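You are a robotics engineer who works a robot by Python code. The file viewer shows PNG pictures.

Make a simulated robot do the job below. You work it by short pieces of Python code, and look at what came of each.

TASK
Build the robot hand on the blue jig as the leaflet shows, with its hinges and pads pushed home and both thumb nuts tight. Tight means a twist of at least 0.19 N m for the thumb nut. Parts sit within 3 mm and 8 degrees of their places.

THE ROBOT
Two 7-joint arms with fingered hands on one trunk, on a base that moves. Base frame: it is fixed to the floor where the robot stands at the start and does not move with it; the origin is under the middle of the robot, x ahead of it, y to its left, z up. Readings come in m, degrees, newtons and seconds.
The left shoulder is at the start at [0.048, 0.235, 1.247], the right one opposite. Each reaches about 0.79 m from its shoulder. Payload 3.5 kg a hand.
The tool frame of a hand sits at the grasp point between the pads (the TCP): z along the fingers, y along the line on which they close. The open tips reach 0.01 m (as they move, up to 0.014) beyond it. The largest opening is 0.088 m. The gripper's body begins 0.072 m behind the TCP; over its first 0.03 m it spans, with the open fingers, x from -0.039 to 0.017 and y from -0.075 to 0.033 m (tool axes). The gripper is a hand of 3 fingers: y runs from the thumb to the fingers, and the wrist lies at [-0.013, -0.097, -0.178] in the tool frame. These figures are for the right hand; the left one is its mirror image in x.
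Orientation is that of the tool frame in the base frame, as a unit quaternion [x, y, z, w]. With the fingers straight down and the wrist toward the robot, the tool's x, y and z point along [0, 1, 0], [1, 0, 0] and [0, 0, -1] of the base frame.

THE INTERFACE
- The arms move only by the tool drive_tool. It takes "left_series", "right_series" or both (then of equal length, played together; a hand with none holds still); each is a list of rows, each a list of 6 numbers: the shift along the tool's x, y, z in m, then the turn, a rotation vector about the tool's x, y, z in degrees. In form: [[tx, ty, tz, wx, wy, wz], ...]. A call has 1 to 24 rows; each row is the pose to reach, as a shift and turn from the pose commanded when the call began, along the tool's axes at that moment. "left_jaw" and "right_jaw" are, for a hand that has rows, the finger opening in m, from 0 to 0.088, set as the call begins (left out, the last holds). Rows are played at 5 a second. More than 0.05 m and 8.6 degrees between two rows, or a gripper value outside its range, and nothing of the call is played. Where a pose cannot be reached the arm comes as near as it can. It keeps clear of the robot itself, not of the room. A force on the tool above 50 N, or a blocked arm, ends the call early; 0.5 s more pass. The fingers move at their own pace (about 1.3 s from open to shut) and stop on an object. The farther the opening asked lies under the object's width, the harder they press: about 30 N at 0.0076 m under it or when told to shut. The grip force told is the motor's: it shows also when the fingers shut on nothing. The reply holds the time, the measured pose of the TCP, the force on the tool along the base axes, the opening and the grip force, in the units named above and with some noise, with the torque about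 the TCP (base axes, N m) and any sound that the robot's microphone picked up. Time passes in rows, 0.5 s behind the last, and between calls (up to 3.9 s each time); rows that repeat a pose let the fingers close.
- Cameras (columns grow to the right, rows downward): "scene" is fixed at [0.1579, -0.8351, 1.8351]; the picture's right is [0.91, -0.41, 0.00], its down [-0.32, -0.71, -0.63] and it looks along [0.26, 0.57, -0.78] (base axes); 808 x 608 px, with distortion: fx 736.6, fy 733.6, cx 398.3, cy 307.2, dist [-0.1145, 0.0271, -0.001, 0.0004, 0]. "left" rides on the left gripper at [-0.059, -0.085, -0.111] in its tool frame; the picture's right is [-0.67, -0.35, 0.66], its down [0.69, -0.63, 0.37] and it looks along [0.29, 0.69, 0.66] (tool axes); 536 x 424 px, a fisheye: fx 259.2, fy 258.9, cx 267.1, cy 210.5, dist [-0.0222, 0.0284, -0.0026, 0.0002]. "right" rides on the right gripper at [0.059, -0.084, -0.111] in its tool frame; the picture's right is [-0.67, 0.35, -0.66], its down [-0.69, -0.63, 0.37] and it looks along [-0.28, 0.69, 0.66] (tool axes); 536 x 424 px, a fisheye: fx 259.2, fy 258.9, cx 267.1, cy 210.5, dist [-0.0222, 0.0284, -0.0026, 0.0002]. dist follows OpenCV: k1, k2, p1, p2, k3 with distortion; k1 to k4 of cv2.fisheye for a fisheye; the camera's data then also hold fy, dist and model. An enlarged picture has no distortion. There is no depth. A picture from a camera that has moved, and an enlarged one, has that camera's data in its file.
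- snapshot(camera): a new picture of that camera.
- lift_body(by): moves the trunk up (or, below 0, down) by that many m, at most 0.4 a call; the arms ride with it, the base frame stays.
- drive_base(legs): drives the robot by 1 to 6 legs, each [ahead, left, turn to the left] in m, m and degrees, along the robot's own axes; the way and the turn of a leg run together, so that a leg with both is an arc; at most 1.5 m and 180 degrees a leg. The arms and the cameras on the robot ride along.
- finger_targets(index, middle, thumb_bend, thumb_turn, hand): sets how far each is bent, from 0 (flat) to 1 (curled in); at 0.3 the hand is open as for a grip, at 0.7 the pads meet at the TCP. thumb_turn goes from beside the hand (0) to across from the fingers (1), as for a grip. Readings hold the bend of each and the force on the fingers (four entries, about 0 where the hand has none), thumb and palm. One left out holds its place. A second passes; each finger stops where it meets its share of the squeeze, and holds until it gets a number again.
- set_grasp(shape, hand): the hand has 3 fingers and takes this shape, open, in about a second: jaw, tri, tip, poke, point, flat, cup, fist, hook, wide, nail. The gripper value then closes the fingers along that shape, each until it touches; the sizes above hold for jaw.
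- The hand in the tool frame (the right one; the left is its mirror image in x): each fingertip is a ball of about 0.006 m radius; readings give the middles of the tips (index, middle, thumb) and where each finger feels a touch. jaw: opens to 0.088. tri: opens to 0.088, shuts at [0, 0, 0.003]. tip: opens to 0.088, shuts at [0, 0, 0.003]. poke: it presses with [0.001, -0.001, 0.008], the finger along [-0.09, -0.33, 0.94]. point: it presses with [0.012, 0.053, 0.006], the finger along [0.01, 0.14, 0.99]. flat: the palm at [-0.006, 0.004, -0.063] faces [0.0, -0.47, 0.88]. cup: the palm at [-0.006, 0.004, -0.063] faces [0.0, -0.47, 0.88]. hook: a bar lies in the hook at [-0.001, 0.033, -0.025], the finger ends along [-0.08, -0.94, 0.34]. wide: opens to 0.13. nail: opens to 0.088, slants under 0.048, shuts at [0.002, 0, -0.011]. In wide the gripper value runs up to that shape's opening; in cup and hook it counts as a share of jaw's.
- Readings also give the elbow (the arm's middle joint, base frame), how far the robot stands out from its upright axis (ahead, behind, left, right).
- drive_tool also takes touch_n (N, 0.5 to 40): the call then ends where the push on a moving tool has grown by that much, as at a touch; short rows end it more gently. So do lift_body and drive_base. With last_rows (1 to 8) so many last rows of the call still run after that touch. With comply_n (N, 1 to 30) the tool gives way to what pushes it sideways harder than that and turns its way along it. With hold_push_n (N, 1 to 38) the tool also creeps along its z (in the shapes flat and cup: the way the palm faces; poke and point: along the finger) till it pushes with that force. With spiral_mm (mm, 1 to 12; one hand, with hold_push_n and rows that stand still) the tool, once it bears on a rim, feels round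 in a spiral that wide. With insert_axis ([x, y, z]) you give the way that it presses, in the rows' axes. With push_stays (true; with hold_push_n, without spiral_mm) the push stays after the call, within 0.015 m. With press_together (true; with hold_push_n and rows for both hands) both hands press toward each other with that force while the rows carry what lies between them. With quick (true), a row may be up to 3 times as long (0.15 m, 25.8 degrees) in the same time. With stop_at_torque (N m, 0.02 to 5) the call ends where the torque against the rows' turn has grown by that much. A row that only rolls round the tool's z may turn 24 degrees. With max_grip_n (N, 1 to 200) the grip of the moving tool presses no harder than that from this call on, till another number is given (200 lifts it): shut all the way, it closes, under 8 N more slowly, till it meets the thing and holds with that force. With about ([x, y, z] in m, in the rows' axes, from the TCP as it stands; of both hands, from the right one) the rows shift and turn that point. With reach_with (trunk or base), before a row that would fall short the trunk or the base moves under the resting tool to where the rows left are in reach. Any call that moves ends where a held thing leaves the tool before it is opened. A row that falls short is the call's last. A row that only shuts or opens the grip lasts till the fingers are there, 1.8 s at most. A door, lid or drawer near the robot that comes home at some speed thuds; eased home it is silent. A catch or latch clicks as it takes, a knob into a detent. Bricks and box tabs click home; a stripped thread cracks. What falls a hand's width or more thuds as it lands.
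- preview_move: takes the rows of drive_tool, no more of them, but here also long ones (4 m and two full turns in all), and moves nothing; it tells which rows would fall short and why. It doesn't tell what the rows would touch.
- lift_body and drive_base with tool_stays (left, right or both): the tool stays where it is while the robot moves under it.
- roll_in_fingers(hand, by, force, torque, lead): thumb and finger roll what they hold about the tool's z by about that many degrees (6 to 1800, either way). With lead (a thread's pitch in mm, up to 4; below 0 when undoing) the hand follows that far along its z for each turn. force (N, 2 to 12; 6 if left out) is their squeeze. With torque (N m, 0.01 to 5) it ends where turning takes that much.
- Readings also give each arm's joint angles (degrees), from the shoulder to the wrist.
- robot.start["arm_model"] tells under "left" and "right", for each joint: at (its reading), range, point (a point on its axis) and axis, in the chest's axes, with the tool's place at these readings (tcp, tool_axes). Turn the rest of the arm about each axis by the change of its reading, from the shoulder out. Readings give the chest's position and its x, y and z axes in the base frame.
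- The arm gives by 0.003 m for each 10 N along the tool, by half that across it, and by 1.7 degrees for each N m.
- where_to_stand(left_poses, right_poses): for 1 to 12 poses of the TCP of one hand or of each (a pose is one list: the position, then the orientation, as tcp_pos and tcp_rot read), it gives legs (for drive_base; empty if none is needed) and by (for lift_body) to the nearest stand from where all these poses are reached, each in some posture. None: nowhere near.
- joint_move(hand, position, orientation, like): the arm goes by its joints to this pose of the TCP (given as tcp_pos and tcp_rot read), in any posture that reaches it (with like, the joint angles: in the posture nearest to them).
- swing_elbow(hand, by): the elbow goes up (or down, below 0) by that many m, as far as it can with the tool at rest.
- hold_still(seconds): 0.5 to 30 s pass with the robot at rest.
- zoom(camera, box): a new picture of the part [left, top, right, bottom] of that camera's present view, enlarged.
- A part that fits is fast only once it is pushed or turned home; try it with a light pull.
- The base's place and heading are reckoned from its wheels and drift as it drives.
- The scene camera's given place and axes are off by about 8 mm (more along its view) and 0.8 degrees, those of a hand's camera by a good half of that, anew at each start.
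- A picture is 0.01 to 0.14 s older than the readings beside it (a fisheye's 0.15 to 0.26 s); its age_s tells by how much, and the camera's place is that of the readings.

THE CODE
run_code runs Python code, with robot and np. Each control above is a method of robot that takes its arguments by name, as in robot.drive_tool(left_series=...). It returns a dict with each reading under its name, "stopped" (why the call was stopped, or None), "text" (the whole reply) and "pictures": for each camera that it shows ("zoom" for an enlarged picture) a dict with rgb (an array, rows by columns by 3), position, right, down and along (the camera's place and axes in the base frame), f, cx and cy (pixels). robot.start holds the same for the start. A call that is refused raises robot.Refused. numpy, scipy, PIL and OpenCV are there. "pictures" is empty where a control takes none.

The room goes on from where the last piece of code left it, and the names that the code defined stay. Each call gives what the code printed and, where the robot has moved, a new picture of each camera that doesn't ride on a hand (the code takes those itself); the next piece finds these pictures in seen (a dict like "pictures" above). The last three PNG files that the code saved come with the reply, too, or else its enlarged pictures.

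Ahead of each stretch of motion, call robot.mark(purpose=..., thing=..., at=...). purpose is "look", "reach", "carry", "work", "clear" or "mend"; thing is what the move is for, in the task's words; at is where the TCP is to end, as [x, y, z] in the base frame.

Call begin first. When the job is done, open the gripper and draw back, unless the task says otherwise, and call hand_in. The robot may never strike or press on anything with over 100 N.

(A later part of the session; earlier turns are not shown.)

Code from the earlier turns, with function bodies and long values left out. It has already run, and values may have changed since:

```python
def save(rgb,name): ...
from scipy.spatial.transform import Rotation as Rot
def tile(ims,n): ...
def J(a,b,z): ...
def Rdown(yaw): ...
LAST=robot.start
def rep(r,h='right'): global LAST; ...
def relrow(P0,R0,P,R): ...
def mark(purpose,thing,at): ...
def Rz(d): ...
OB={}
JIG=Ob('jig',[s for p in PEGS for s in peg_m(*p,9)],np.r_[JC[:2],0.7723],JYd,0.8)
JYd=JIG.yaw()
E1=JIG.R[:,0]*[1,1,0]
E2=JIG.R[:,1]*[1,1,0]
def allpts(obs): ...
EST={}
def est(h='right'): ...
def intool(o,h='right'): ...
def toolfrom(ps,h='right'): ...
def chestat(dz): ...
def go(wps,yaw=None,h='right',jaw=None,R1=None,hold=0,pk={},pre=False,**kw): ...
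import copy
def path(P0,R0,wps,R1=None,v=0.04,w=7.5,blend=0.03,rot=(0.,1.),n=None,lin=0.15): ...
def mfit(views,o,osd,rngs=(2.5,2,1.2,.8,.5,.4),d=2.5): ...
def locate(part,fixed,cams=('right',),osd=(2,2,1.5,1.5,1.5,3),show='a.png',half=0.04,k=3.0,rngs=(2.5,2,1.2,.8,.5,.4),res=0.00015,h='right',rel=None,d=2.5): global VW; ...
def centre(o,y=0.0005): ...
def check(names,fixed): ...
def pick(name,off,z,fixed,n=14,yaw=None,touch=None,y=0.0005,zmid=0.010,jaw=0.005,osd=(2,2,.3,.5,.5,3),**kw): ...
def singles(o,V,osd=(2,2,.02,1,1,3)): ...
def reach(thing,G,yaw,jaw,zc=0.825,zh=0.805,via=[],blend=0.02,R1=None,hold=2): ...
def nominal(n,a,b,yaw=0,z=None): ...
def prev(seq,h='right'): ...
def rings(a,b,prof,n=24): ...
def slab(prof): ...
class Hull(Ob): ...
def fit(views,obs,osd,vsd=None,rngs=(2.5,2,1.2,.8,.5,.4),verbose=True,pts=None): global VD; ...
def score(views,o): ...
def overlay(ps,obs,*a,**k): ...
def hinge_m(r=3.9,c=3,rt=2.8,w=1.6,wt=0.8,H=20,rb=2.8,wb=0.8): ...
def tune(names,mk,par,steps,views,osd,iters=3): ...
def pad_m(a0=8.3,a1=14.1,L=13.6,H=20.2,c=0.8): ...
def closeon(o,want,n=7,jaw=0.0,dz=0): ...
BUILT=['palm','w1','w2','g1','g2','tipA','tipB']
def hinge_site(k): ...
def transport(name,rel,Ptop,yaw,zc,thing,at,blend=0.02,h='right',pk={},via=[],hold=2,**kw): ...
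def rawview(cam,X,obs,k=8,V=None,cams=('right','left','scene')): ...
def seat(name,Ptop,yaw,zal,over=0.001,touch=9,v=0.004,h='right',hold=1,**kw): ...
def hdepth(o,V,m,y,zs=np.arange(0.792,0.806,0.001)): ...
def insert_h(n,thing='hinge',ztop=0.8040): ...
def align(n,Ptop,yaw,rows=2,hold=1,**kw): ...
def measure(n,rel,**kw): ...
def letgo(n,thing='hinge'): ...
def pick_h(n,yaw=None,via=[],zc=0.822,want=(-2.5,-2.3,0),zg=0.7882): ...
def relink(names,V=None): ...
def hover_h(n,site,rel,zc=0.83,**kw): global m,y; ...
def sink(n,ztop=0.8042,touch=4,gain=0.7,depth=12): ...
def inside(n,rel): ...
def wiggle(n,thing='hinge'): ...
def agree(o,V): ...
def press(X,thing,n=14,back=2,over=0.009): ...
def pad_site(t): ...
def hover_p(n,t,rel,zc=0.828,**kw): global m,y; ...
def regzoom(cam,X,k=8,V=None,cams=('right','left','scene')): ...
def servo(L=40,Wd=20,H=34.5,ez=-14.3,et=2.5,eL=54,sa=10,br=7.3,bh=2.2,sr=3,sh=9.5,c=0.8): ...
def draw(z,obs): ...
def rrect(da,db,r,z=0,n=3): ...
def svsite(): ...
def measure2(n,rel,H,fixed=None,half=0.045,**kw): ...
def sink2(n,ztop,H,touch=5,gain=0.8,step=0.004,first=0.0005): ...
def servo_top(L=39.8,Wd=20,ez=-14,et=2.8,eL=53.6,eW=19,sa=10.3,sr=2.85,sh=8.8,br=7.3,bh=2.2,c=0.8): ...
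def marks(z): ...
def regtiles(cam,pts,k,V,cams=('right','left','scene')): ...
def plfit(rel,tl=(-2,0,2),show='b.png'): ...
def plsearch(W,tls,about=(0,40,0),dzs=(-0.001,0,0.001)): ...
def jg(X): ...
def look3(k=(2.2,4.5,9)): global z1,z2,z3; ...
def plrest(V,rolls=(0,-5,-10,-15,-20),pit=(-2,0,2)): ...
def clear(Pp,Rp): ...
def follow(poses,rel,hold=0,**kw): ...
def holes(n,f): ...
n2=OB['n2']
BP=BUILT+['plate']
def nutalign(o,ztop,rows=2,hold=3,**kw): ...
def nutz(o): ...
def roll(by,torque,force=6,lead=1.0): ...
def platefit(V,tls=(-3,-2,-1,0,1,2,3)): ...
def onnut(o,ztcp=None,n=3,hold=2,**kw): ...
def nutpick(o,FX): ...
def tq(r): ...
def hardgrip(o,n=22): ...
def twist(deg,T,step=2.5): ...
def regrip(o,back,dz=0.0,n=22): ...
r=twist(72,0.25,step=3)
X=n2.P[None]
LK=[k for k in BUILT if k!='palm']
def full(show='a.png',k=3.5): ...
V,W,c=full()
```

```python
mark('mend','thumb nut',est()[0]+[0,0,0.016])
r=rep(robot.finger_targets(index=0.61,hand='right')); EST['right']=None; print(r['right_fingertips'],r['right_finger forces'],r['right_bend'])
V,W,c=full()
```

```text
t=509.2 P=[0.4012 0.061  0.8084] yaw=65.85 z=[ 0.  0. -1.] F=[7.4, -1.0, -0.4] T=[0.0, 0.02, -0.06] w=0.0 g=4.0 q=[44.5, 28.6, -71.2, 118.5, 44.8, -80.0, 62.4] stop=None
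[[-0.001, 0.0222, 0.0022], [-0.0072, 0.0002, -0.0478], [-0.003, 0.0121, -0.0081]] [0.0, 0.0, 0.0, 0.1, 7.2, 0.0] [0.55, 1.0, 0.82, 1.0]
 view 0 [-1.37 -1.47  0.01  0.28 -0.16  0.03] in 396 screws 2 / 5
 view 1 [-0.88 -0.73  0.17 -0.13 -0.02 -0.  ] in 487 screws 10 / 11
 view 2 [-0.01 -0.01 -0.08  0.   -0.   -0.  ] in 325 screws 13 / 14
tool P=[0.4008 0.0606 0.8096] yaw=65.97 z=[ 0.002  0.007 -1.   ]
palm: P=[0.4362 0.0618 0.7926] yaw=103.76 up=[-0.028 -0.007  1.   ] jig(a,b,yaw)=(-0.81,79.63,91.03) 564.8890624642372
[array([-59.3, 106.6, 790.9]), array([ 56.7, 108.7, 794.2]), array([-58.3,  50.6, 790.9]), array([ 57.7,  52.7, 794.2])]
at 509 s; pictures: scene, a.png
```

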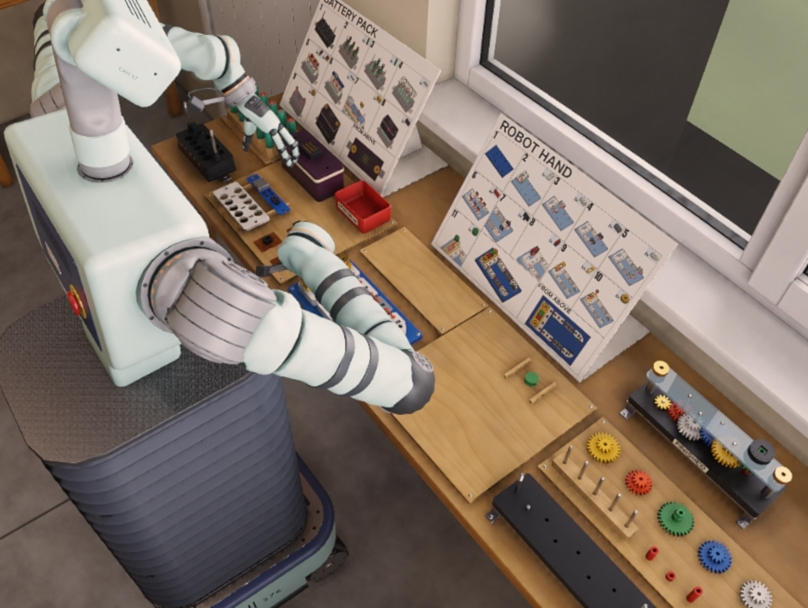

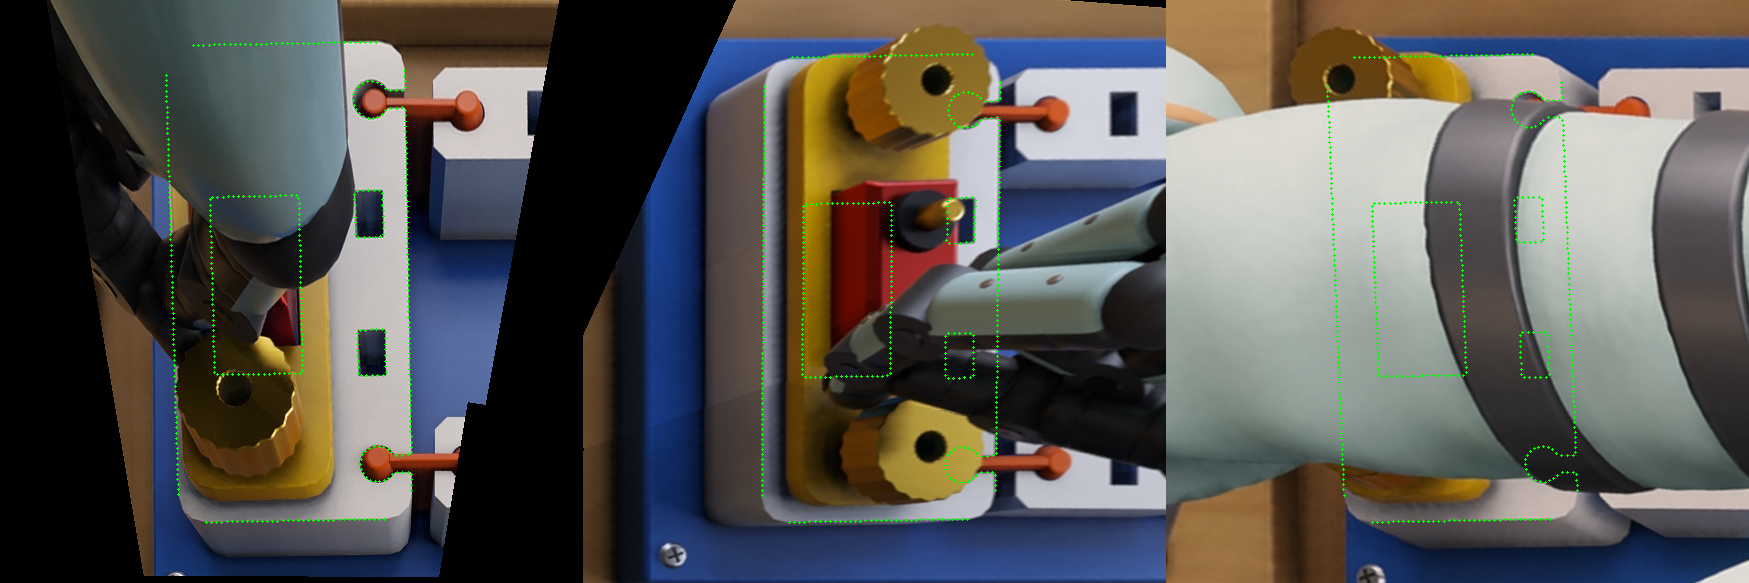

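```python
P,R=est(); print(LAST['right_touch'], jg(P+R@np.array(LAST['right_touch'][2])), jg(P))
d=0.0035*E1-0.0008*E2
rows=[relrow(P,R,P+d*f+[0,0,z],R) for f,z in ((0.6,0.0003),(1,0.001),(1.1,0.004),(1.1,0.010),(1.1,0.017),(1.1,0.020),(1.1,0.020),(1.1,0.020))]
r=rep(robot.drive_tool(right_series=rows)); EST['right']=None; print(r['right_fingertips'],r['right_finger forces'],r.get('sound'))
V,W,c=full()
```

```text
[None, None, [-0.0008, 0.0068, -0.0032]] [-30.8  91.2 812.8] [-35.5  86.2 809.6]
t=510.9 P=[0.402  0.0621 0.8294] yaw=65.96 z=[-0.002  0.002 -1.   ] F=[-0.1, -0.3, 0.2] T=[0.02, -0.01, 0.0] w=0.0 g=0.2 q=[46.3, 29.0, -69.7, 120.7, 48.5, -83.1, 63.8] stop=None
  > right joints allow a turn about the tool's z of: [70.0, -280.0]
[[0.0031, 0.0181, 0.0038], [-0.0074, -0.0007, -0.0495], [0.0024, 0.0123, -0.0071]] [0.0, 0.1, 0.1, 0.0, 0.0, 0.0] None
 view 0 [-0.87 -0.42 -0.13 -0.14  0.06 -0.08] in 422 screws 2 / 3
 view 1 [-0.51 -0.03  1.5  -0.07 -0.03  0.04] in 388 screws 9 / 11
 view 2 [-0.03  0.03 -0.   -0.    0.   -0.  ] in 126 screws 13 / 15
tool P=[0.4023 0.0619 0.8298] yaw=65.88 z=[-0.002 -0.001 -1.   ]
palm: P=[0.437  0.0618 0.791 ] yaw=102.88 up=[ 0.006 -0.     1.   ] jig(a,b,yaw)=(-0.03,79.42,90.14) 579.0868732333183
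[array([-58.1, 107.3, 791.4]), array([ 57.9, 107.6, 790.7]), array([-58. ,  51.3, 791.4]), array([ 58. ,  51.6, 790.6])]
at 511 s; pictures: scene, a.png
```

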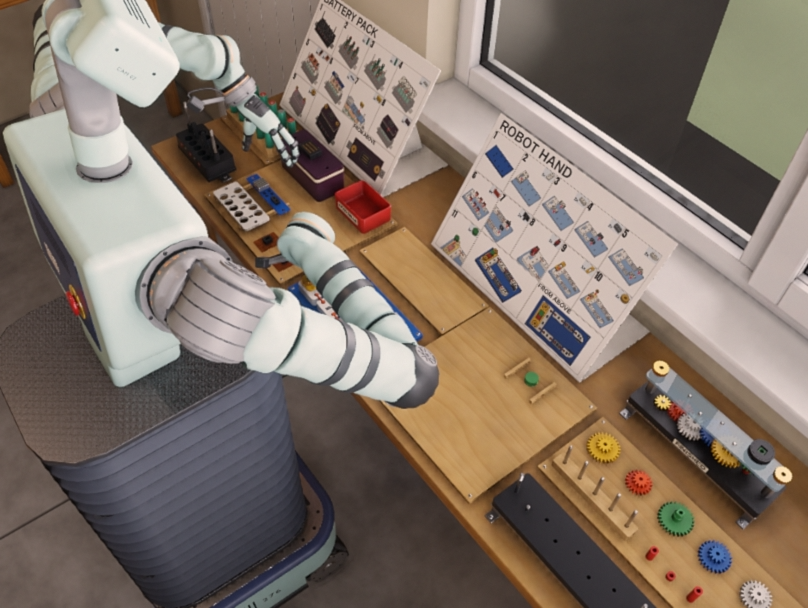

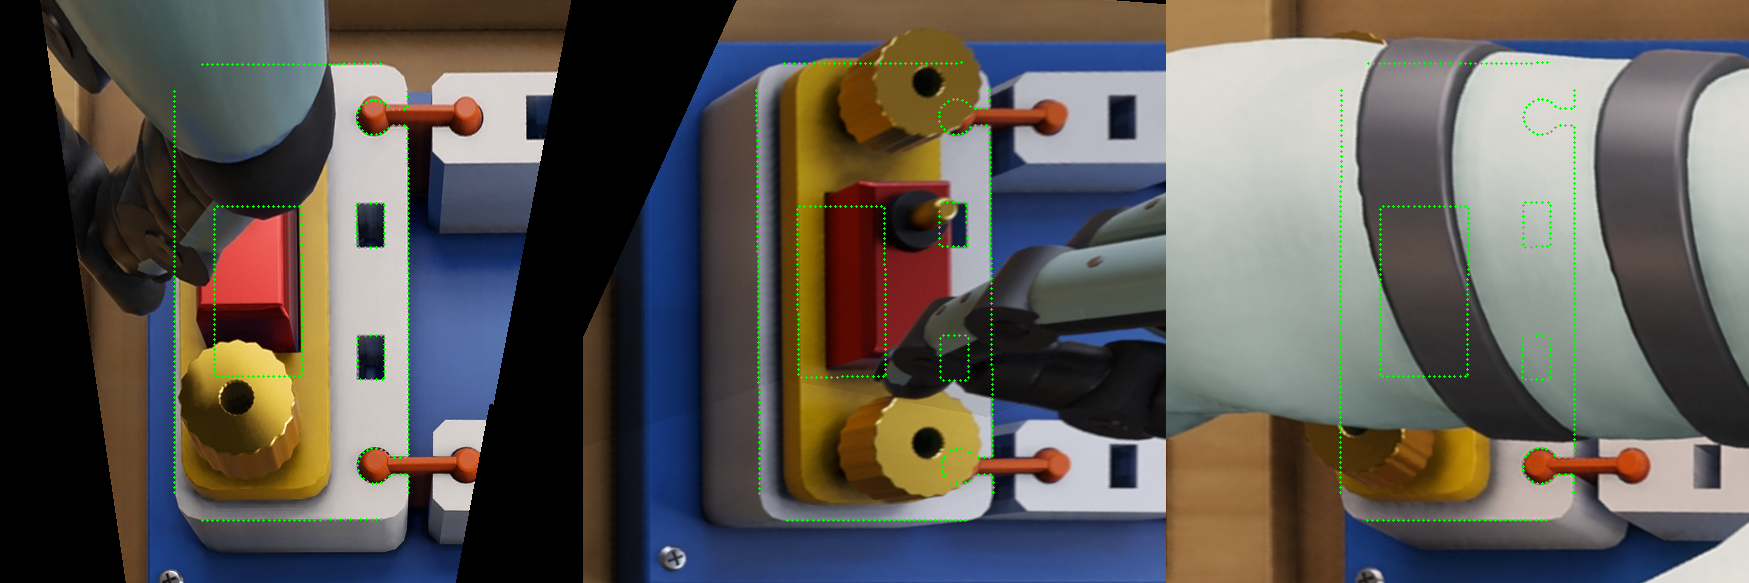

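```python
p=OB['palm']; p.P=np.r_[c.P[:2],0.791]; p.R=Rz(c.yaw()); relink(['palm'],W)
fit(V,[n2],[(1,1,.5,.5,.5,.01)],rngs=(1.5,1,.6,.4))
NC=np.array([-0.002,0.0,0])   # nut centre in the tool (vision frame)
Y1=JYd+128; R=Rdown(Y1); G=n2.P-R@NC; G[2]=n2.P[2]-0.0012
mark('reach','thumb nut',G); E0=EST['right']
r=rep(robot.set_grasp(shape='jaw',hand='right')); EST['right']=E0
r=go([G+[0,0,0.014]],Y1,jaw=0.033,pk=dict(w=8.2),hold=3); print(r['right_fingertips'])
V=locate(n2,[OB[k] for k in BP],cams=('right','left','scene'),osd=(.7,.7,.5,.5,.5,.01),half=0.03,d=0.7,res=0.00012,k=4,show='b.png'); print(intool(n2)[0]*1000)
```

```text
palm: P=[0.437  0.0618 0.791 ] yaw=102.90 up=[0. 0. 1.] jig(a,b,yaw)=(0.04,79.45,90.17) sd [0.04 0.03 0.04 0.05 0.05 0.06] in [208, 206, 82] / 431
n2: P=[0.3961 0.0607 0.8124] yaw=-0.00 up=[-0.003 -0.004  1.   ] jig(a,b,yaw)=(-40.15,87.36,-12.74) sd [0.1  0.1  0.11 0.43 0.46 0.01] in [0, 65, 34] / 116
t=511.8 P=[0.4019 0.0621 0.8294] yaw=65.96 z=[-0.002  0.002 -1.   ] F=[0.7, 0.0, 0.6] T=[0.01, -0.01, -0.02] w=0.0785 g=0.0 q=[46.3, 29.0, -69.7, 120.7, 48.5, -83.1, 63.8] stop=None
t=514.6 P=[0.3951 0.0579 0.8257] yaw=141.02 z=[-0.004  0.    -1.   ] F=[-0.5, 0.3, 0.3] T=[-0.02, 0.02, 0.0] w=0.0339 g=0.0 q=[66.0, 29.3, -78.1, 98.4, 113.2, -67.5, -38.3] stop=None
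  > right joints allow a turn about the tool's z of: [150.0, -210.0]
[[0.0045, 0.024, 0.0035], [-0.0092, 0.0224, 0.0033], [0.0, -0.0234, 0.0019]]
 view 0 [ 1.47 -1.31  1.04  0.11  0.04  0.1 ] in 866 screws 1 / 3
 view 1 [-0.24  0.33  1.27 -0.11 -0.02  0.04] in 849 screws 9 / 11
 view 2 [ 0.04  0.15 -0.17  0.    0.   -0.01] in 217 screws 8 / 14
tool P=[0.3936 0.0584 0.8258] yaw=141.08 z=[-0.006  0.003 -1.   ]
n2: P=[0.396  0.0606 0.8122] yaw=-0.00 up=[-0.002 -0.006  1.   ] jig(a,b,yaw)=(-40.25,87.33,-12.74) sd [0.07 0.08 0.09 0.41 0.45 0.01] in [74, 64, 21] / 116
[-3.2368 -0.5687 13.6739]
at 515 s; pictures: scene, b.png
```

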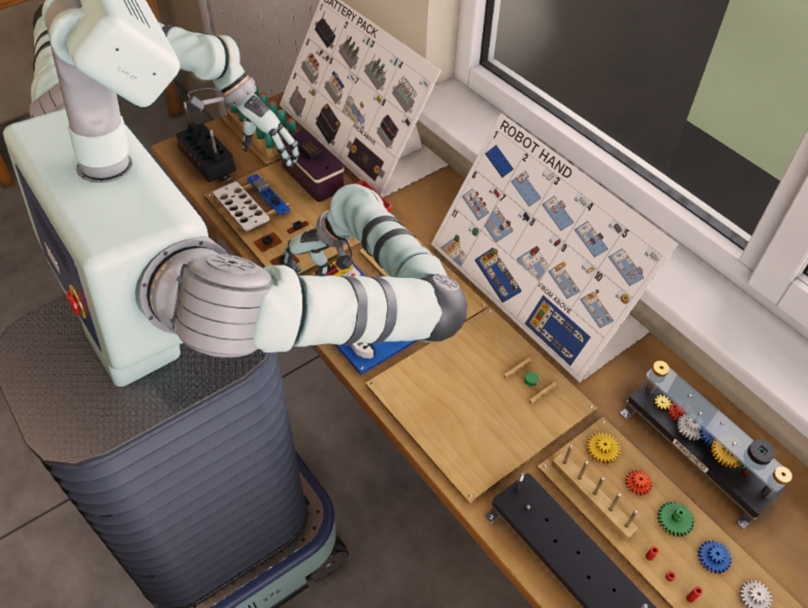

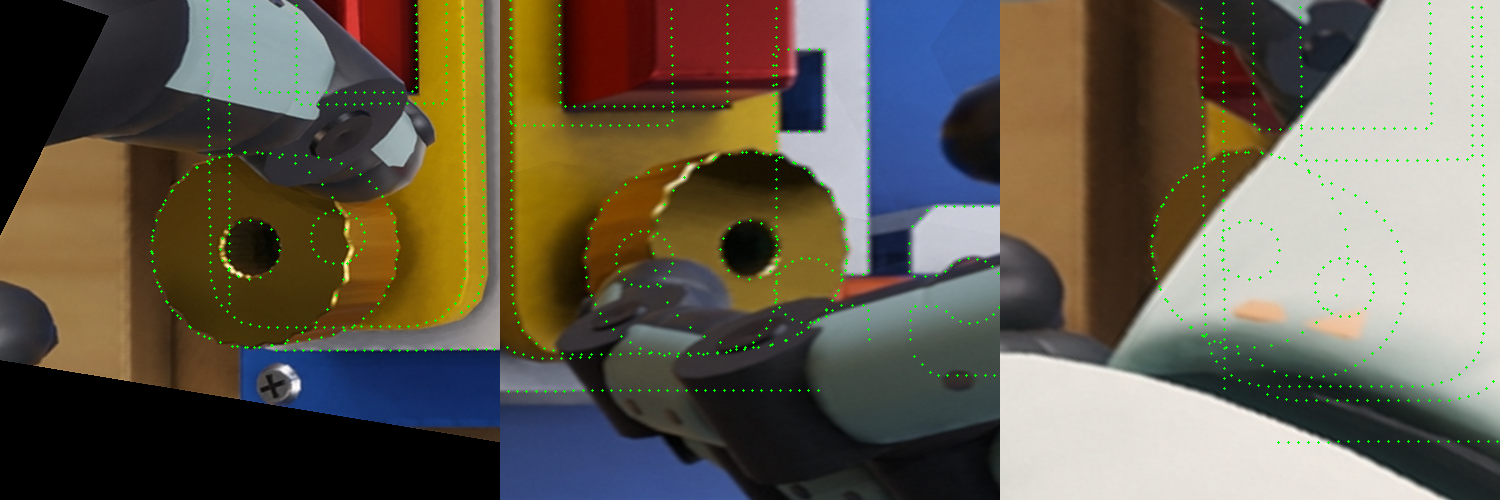

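```python
NC=np.array([-0.0016,0.0,0])
def down3(o,yaw):
    R=Rdown(yaw); G=o.P-R@NC; G[2]=o.P[2]-0.0022
    r=go([G],yaw,pk=dict(n=3),hold=3)
    V=locate(None,[OB[k] for k in BP]+[o],cams=('right','left','scene'),k=3.5); print('nut in tool',intool(o)[0]*1000); return V
def close3(o,n=20,gain=0.7):
    d=(intool(o)[0]-NC)*gain; d[2]=0; d[np.abs(d)<0.0006]=0; row=[float(v) for v in d]+[0,0,0]
    r=rep(robot.drive_tool(right_series=[row]*4,right_jaw=0.0,max_grip_n=n)); EST['right']=None; print(r['right_fingertips'],r['right_finger forces'],r['right_touch'],r['right_mean force'])
    V=locate(o,[OB[k] for k in BP],cams=('right','left','scene'),osd=(.7,.7,.5,.5,.5,.01),half=0.03,d=0.7,res=0.00012,k=4,show='b.png'); print('nut in tool',intool(o)[0]*1000); return r
V=down3(n2,Y1); mark('work','thumb nut',est()[0]); r=close3(n2)
```

```text
t=515.9 P=[0.3969 0.0584 0.8095] yaw=140.40 z=[ 0.002 -0.004 -1.   ] F=[-0.4, 0.3, -0.6] T=[-0.02, -0.03, 0.02] w=0.0339 g=0.0 q=[64.7, 28.2, -78.6, 96.3, 111.5, -66.9, -39.4] stop=None
  > right joints allow a turn about the tool's z of: [150.0, -210.0]
 view 0 [ 0.75 -3.09  0.58 -0.03  0.1   0.  ] in 888 screws 1 / 2
 view 1 [-0.12  0.22  1.19 -0.12 -0.02  0.04] in 858 screws 10 / 10
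 view 2 [ 0.02  0.08 -0.12  0.    0.   -0.01] in 252 screws 9 / 15
tool P=[0.3957 0.0591 0.8105] yaw=140.48 z=[ 0.002 -0.003 -1.   ]
nut in tool [-1.363   0.6904 -1.6598]
t=517.7 P=[0.3965 0.0587 0.8095] yaw=140.50 z=[ 0.002 -0.004 -1.   ] F=[-0.8, 0.6, -0.4] T=[0.0, 0.04, 0.07] w=0.016 g=13.6 q=[64.7, 28.2, -78.6, 96.3, 111.6, -66.9, -39.4] stop=None
  > right joints allow a turn about the tool's z of: [150.0, -210.0]
[[0.0052, 0.014, 0.0029], [-0.0102, 0.014, 0.0025], [0.0003, -0.0146, 0.0026]] [9.5, 6.1, 0.0, 0.0, 11.6, 0.0] [[0.0029, 0.0125, 0.0019], [-0.0068, 0.0105, 0.0023], [0.0002, -0.0097, 0.002]] [-0.64, 0.56, 0.28]
 view 0 [ 0.52 -3.37  0.58  0.03  0.07  0.09] in 838 screws 1 / 2
 view 1 [-0.2   0.3   1.2  -0.14 -0.    0.04] in 860 screws 10 / 10
 view 2 [-0.01  0.02 -0.04  0.    0.   -0.01] in 206 screws 9 / 14
tool P=[0.395  0.0592 0.8106] yaw=140.62 z=[ 0.002 -0.002 -1.   ]
n2: P=[0.3964 0.061  0.8122] yaw=-0.00 up=[-0.003 -0.006  1.   ] jig(a,b,yaw)=(-39.76,87.66,-12.74) sd [0.08 0.09 0.1  0.4  0.45 0.01] in [73, 40, 34] / 116
nut in tool [-2.3022  0.0763 -1.5159]
at 518 s; pictures: scene, b.png
```

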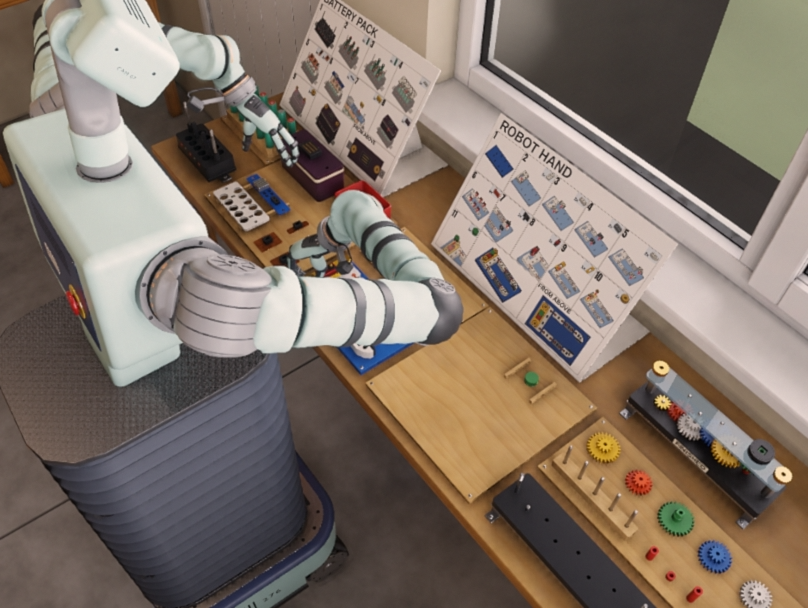

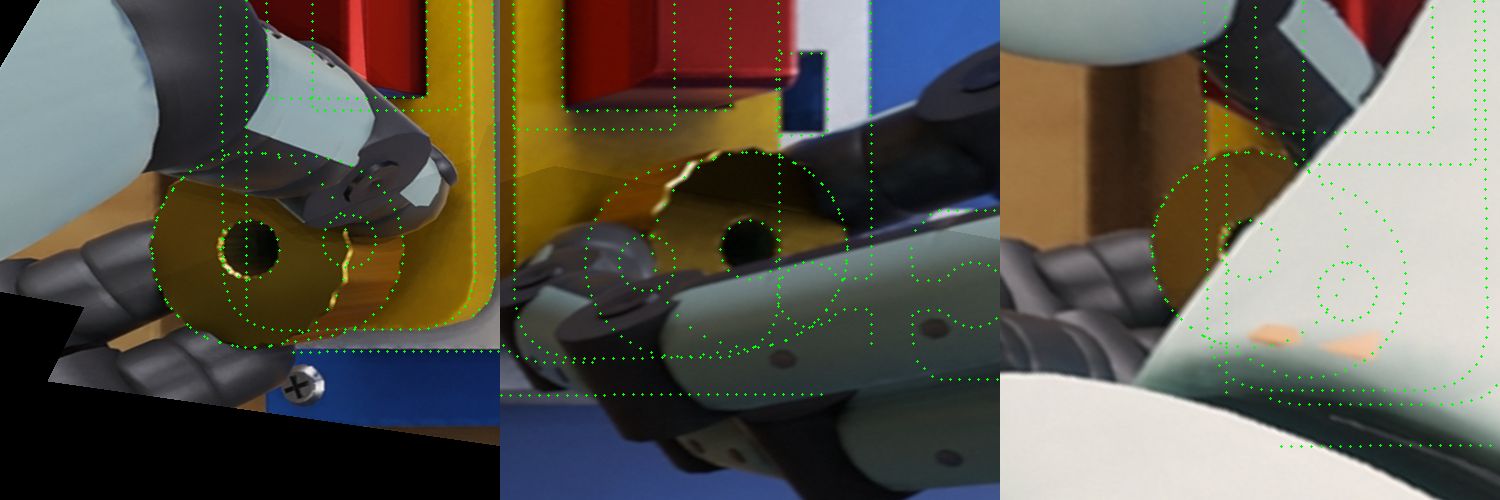

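```python
s=robot.snapshot(camera='right'); print([k for k in s.keys()][:40])
def readT(n=4):
    T=[]
    for i in range(n): r=robot.hold_still(seconds=0.5); T.append(r['right_wrist_torque'][2])
    return r,T
def twist(o,deg,T,step=2.5,dz=0.0):
    c=intool(o)[0]; rows=[[0,0,dz*min(1,a/5),0,0,float(a)] for a in np.arange(step,deg+0.01,step)]
    r=rep(robot.drive_tool(right_series=rows,stop_at_torque=T,about=[float(c[0]),float(c[1]),0.0])); E=EST['right']; EST['right']=None
    print(r['right_fingertips'],r['right_finger forces'],r['right_touch'],r.get('sound'))
    V=locate(o,[OB[k] for k in BP],cams=('right','left','scene'),osd=(.7,.7,.5,.5,.5,.01),half=0.03,d=0.7,res=0.00012,k=4,show='b.png'); print('nut in tool',intool(o)[0]*1000); return r
r=twist(n2,20,0.22,dz=0.0006)
```

```text
['stopped', 'text', 'taken', 'pictures']
t=519.9 P=[0.3961 0.0608 0.8088] yaw=120.94 z=[ 0.001  0.002 -1.   ] F=[-1.1, 0.2, 1.0] T=[0.01, 0.02, 0.19] w=0.0149 g=19.7 q=[62.1, 32.1, -79.3, 104.1, 93.0, -55.9, -16.2] stop=None
  > right joints allow a turn about the tool's z of: [120.0, -230.0]
[[0.006, 0.013, 0.0032], [-0.0098, 0.0129, 0.0024], [-0.0037, -0.0134, 0.002]] [13.6, 6.1, 0.1, 0.0, 19.8, 0.0] [[0.0053, 0.0104, 0.0032], [-0.0095, 0.0103, 0.0029], [-0.0018, -0.0114, 0.0016]] None
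 view 0 [ 2.39 -2.29 -1.06  0.13 -0.08  1.15] in 545 screws 4 / 5
 view 1 [ 0.39  0.93  0.73 -0.19  0.04  0.05] in 750 screws 10 / 11
 view 2 [-0.03  0.01  0.03  0.    0.   -0.  ] in 296 screws 10 / 14
tool P=[0.3951 0.0606 0.8096] yaw=121.95 z=[ 0.003  0.003 -1.   ]
n2: P=[0.3966 0.0615 0.8126] yaw=-0.00 up=[-0.002 -0.004  1.   ] jig(a,b,yaw)=(-39.50,88.05,-12.74) sd [0.08 0.14 0.16 0.42 0.45 0.01] in [69, 22, 44] / 116
nut in tool [-1.7153 -0.0103 -2.9624]
at 520 s; pictures: scene, b.png
```

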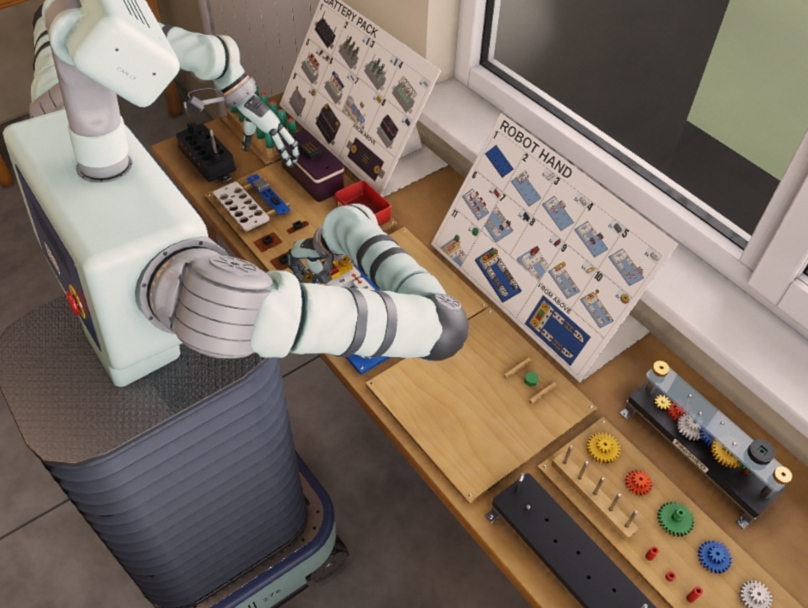

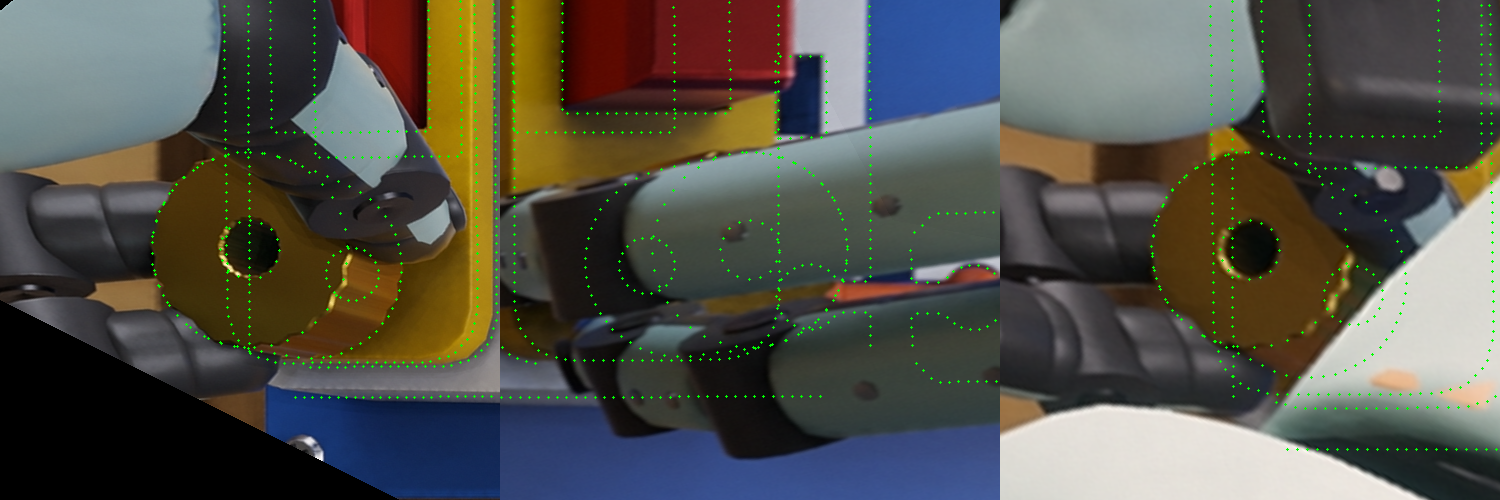

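```python
r=twist(n2,20,0.09); r,T=readT(2); print(T,r['right_fingertips'],r['right_mean force'])
```

```text
t=521.9 P=[0.39   0.0603 0.8091] yaw=100.64 z=[-0.004  0.004 -1.   ] F=[-15.0, 3.2, 1.2] T=[0.03, -0.01, 0.05] w=0.0127 g=20.5 q=[56.5, 33.3, -77.3, 111.5, 69.5, -56.3, 15.8] stop=None
  > right joints allow a turn about the tool's z of: [100.0, -250.0]
[[0.0046, 0.0062, 0.0005], [-0.0097, 0.0105, 0.0022], [0.0093, 0.0018, -0.0038]] [10.3, 5.1, 0.0, 0.0, 9.4, 0.1] [[0.0031, 0.0026, 0.0012], [-0.0089, 0.0064, 0.0013], [0.0041, -0.0004, 0.0013]] None
 view 0 [-0.26 -1.94  0.41 -0.01 -0.07  0.12] in 412 screws 4 / 4
 view 1 [ 0.55 -0.64 -0.09 -0.09 -0.12  0.02] in 627 screws 9 / 11
 view 2 [-0.03  0.05 -0.1   0.   -0.   -0.  ] in 129 screws 9 / 13
tool P=[0.3899 0.0627 0.8094] yaw=100.78 z=[-0.002  0.004 -1.   ]
n2: P=[0.3975 0.0616 0.8124] yaw=-0.00 up=[-0.003 -0.004  1.   ] jig(a,b,yaw)=(-38.53,87.90,-12.74) sd [0.12 0.13 0.14 0.45 0.47 0.01] in [16, 22, 42] / 116
nut in tool [-7.2834 -2.5509 -3.0877]
[0.03, 0.05] [[0.0019, 0.0027, 0.0012], [-0.008, 0.0067, 0.0012], [0.0073, 0.0062, -0.0053]] [-15.18, 9.01, 3.69]
at 523 s; pictures: scene, b.png
```

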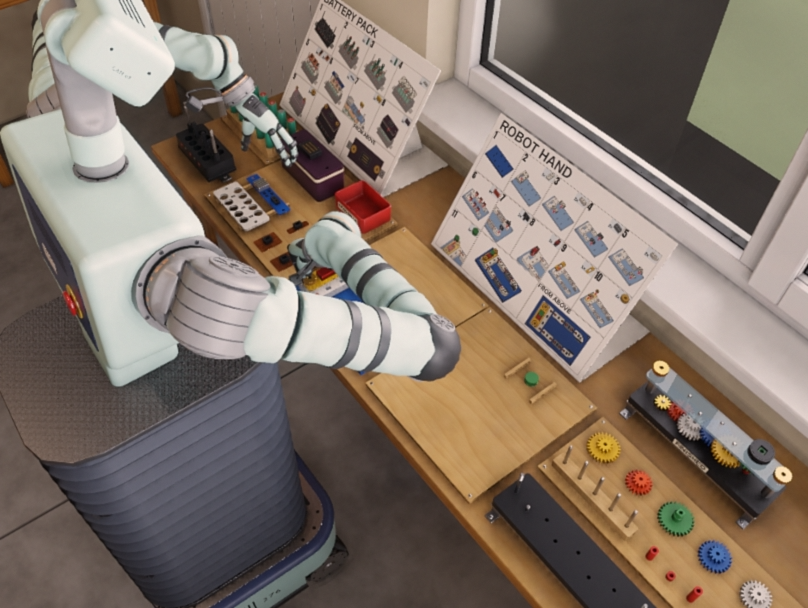

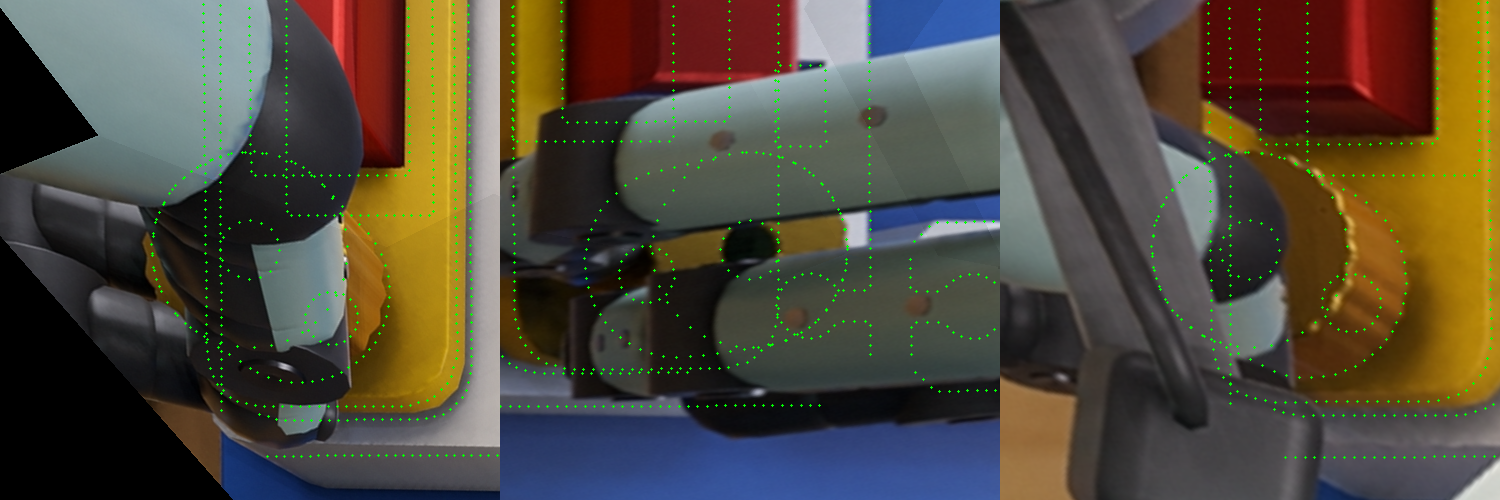

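```python
P,R=est(); F=np.array(r['right_mean force']); d=np.r_[F[:2],0]/np.linalg.norm(F[:2])*0.010; print(r['right_touch'])
mark('mend','thumb nut',P+[0,0,0.02])
rows=[relrow(P,R,P+d*f+[0,0,z],R) for f,z in ((0.5,0.0005),(0.9,0.001),(1,0.0015),(1,0.0015))]
r=rep(robot.drive_tool(right_series=rows)); EST['right']=None; print(r['right_fingertips'],r['right_finger forces'],r['right_touch'],r.get('sound'))
V,W,c=full()
```

```text
[[0.0012, 0.0026, 0.0009], [-0.0078, 0.0026, 0.0027], None]
t=523.6 P=[0.3891 0.0653 0.8114] yaw=100.64 z=[-0.007  0.009 -1.   ] F=[-3.1, 7.7, 1.4] T=[0.01, 0.03, 0.02] w=0.0046 g=19.9 q=[56.7, 32.9, -77.2, 111.7, 69.5, -56.6, 16.4] stop=stopped in row 1 (right hand): the held thing left the tool; the commanded pose is now the measured one
  > right joints allow a turn about the tool's z of: [100.0, -250.0]
  > stopped in row 1 (right hand): the held thing left the tool; the commanded pose is now the measured one
[[0.0037, 0.0024, 0.0006], [-0.0084, 0.0063, 0.0025], [0.0091, 0.0061, -0.0042]] [0.0, 5.8, 0.0, 0.0, 0.0, 0.0] [None, [-0.0087, 0.0029, 0.0026], None] None
 view 0 [-0.41 -1.43  0.41 -0.03 -0.16 -0.03] in 226 screws 4 / 5
 view 1 [-0.49  0.75  0.21 -0.05 -0.01 -0.09] in 448 screws 10 / 11
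 view 2 [-0.    0.04 -0.05  0.    0.   -0.01] in 16 screws 9 / 13
tool P=[0.3892 0.0667 0.8111] yaw=100.68 z=[-0.006  0.007 -1.   ]
palm: P=[0.4376 0.0609 0.7938] yaw=102.66 up=[ 0.029 -0.094  0.995] jig(a,b,yaw)=(0.41,78.47,89.92) 445.12511867284775
[array([-57.6, 106.4, 797. ]), array([ 58.4, 106.3, 796.1]), array([-57.6,  50.6, 791.5]), array([ 58.4,  50.6, 790.6])]
at 524 s; pictures: scene, a.png
```

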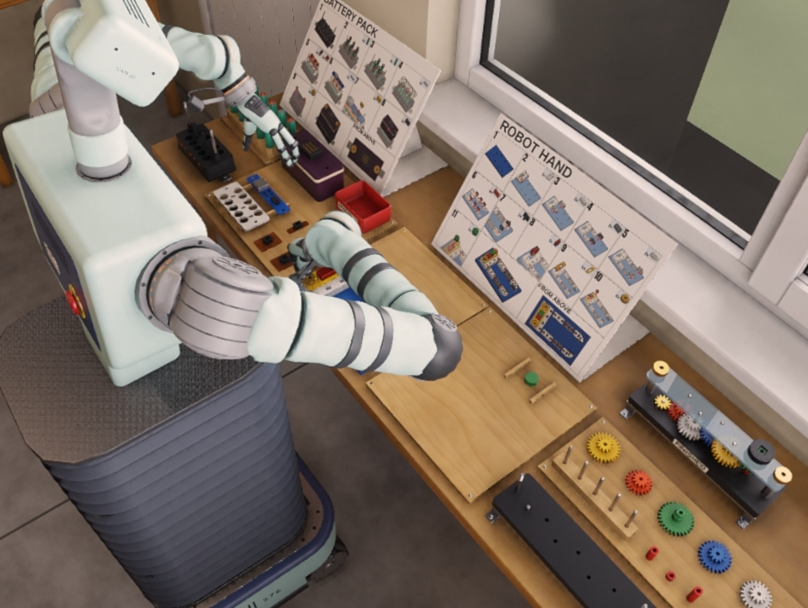

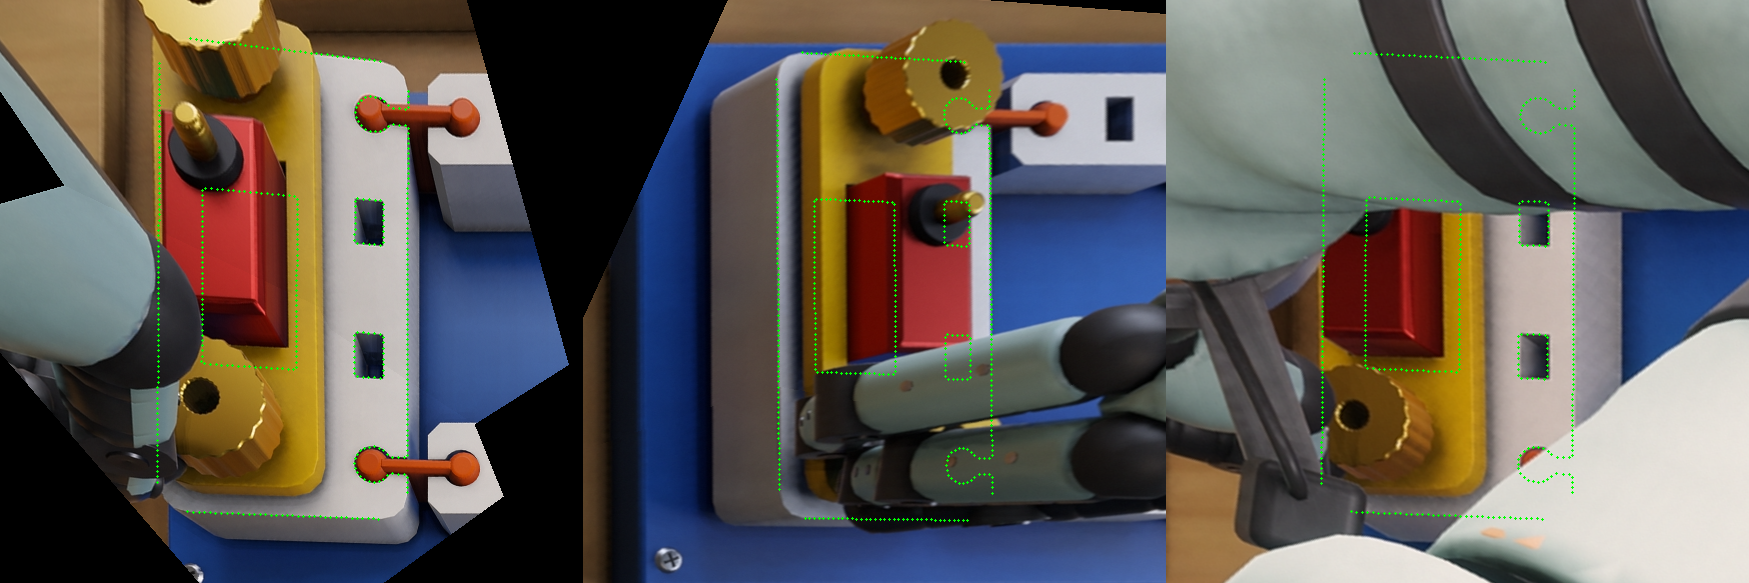

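```python
P,R=est(); d=0.011*E2-0.002*E1
rows=[relrow(P,R,P+d*f-[0,0,z],R) for f,z in ((0.2,0.0005),(0.4,0.001),(0.6,0.001),(0.8,0.001),(1,0.0005),(1,0.0005),(1,0.0005))]
r=rep(robot.drive_tool(right_series=rows)); EST['right']=None; print(r['right_fingertips'],r['right_finger forces'],r['right_touch'],r.get('sound'))
V,W,c=full()
```

```text
t=525.5 P=[0.3869 0.0747 0.81  ] yaw=100.76 z=[-0.007  0.007 -1.   ] F=[-0.1, 2.8, -0.3] T=[0.0, 0.01, 0.01] w=0.0002 g=19.6 q=[56.9, 31.0, -77.4, 110.5, 68.8, -57.2, 17.4] stop=None
  > right joints allow a turn about the tool's z of: [100.0, -250.0]
[[0.0025, 0.0008, 0.0018], [-0.0091, -0.0009, 0.0009], [0.009, 0.0069, -0.0032]] [0.0, 1.9, 0.0, 0.0, 0.0, 0.0] [None, [-0.0096, -0.0061, 0.001], None] None
 view 0 [-0.7  -0.15  0.26 -0.05 -0.07 -0.09] in 192 screws 4 / 5
 view 1 [-0.09  0.7   0.37 -0.06 -0.01 -0.1 ] in 455 screws 10 / 11
 view 2 [ 0.    0.02  0.02  0.    0.01 -0.01] in 27 screws 9 / 13
tool P=[0.3867 0.0752 0.8095] yaw=100.67 z=[-0.003  0.004 -1.   ]
palm: P=[0.4372 0.0613 0.7933] yaw=102.92 up=[ 0.023 -0.073  0.997] jig(a,b,yaw)=(0.10,78.94,90.19) 449.2427788376808
[array([-58. , 106.6, 795.9]), array([ 58. , 107.1, 795.1]), array([-57.8,  50.8, 791.6]), array([ 58.2,  51.2, 790.8])]
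at 525 s; pictures: scene, a.png
```

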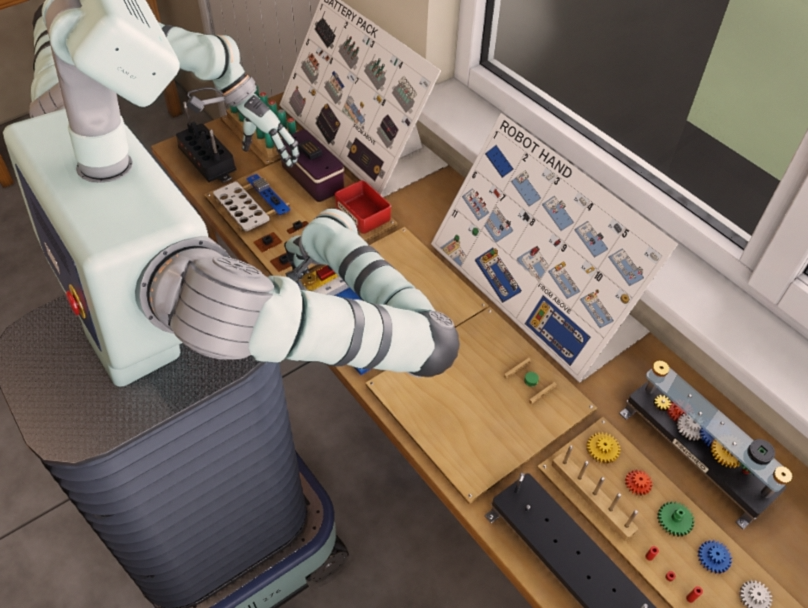

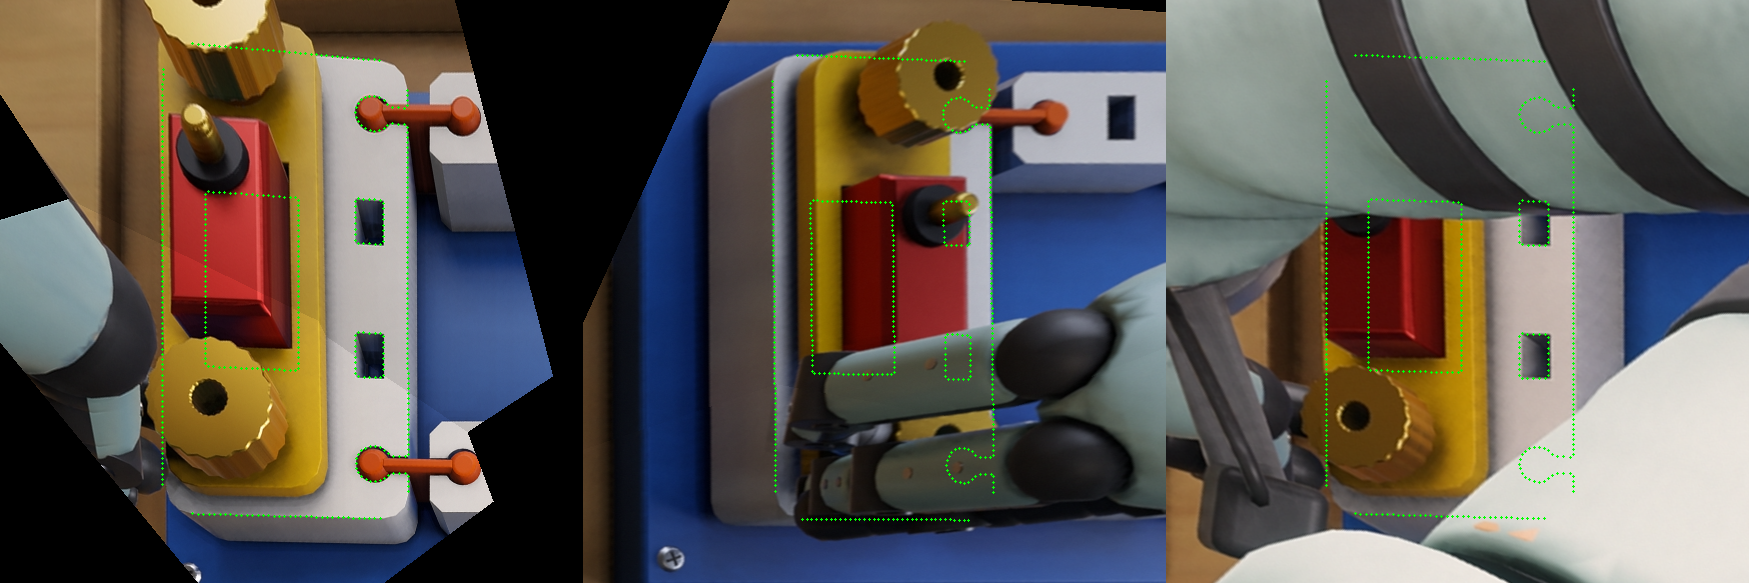

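```python
r=rep(robot.finger_targets(index=0.62,middle=0.62,hand='right')); EST['right']=None; print(r['right_fingertips'],r['right_finger forces'],r['right_bend'],r.get('sound'))
assert max(r['right_finger forces'])<0.6
P,R=est(); r=go([P+[0,0,0.019]],pk=dict(n=3),hold=2); print(r['right_fingertips'],r.get('sound'))
V,W,c=full()
```

```text
t=526.5 P=[0.3872 0.0743 0.8106] yaw=100.64 z=[-0.007  0.007 -1.   ] F=[-0.3, 0.3, -0.2] T=[-0.01, 0.02, -0.01] w=0.0002 g=0.1 q=[57.0, 31.1, -77.4, 110.6, 68.9, -57.3, 17.5] stop=None
[[0.0036, 0.0129, 0.0031], [-0.0096, 0.0144, 0.0023], [0.0083, 0.0131, -0.0057]] [0.0, 0.0, 0.0, 0.1, 0.0, 0.0] [0.64, 0.62, 0.83, 0.99] None
t=527.5 P=[0.3869 0.0732 0.8297] yaw=100.64 z=[-0.007  0.007 -1.   ] F=[-0.4, 0.5, -0.2] T=[0.0, 0.03, -0.03] w=0.0002 g=0.0 q=[59.0, 31.9, -76.5, 113.1, 70.7, -59.2, 20.0] stop=None
  > right joints allow a turn about the tool's z of: [100.0, -250.0]
[[0.0036, 0.0129, 0.0031], [-0.0093, 0.0153, 0.0031], [0.0095, 0.0139, -0.0062]] None
 view 0 [-1.03 -0.66 -0.61 -0.06 -0.1  -0.1 ] in 198 screws 5 / 5
 view 1 [-0.09  0.63  0.68 -0.02  0.01 -0.09] in 420 screws 10 / 11
 view 2 [-0.02  0.05 -0.06  0.    0.   -0.  ] in 57 screws 10 / 13
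tool P=[0.3865 0.0746 0.8293] yaw=100.61 z=[-0.003  0.004 -1.   ]
palm: P=[0.4368 0.0623 0.7915] yaw=103.53 up=[ 0.009 -0.002  1.   ] jig(a,b,yaw)=(-0.08,79.96,90.79) 495.43427988886833
[array([-58.5, 107.1, 792. ]), array([ 57.5, 108.8, 791.1]), array([-57.7,  51.2, 791.8]), array([ 58.3,  52.8, 790.9])]
at 528 s; pictures: scene, a.png
```

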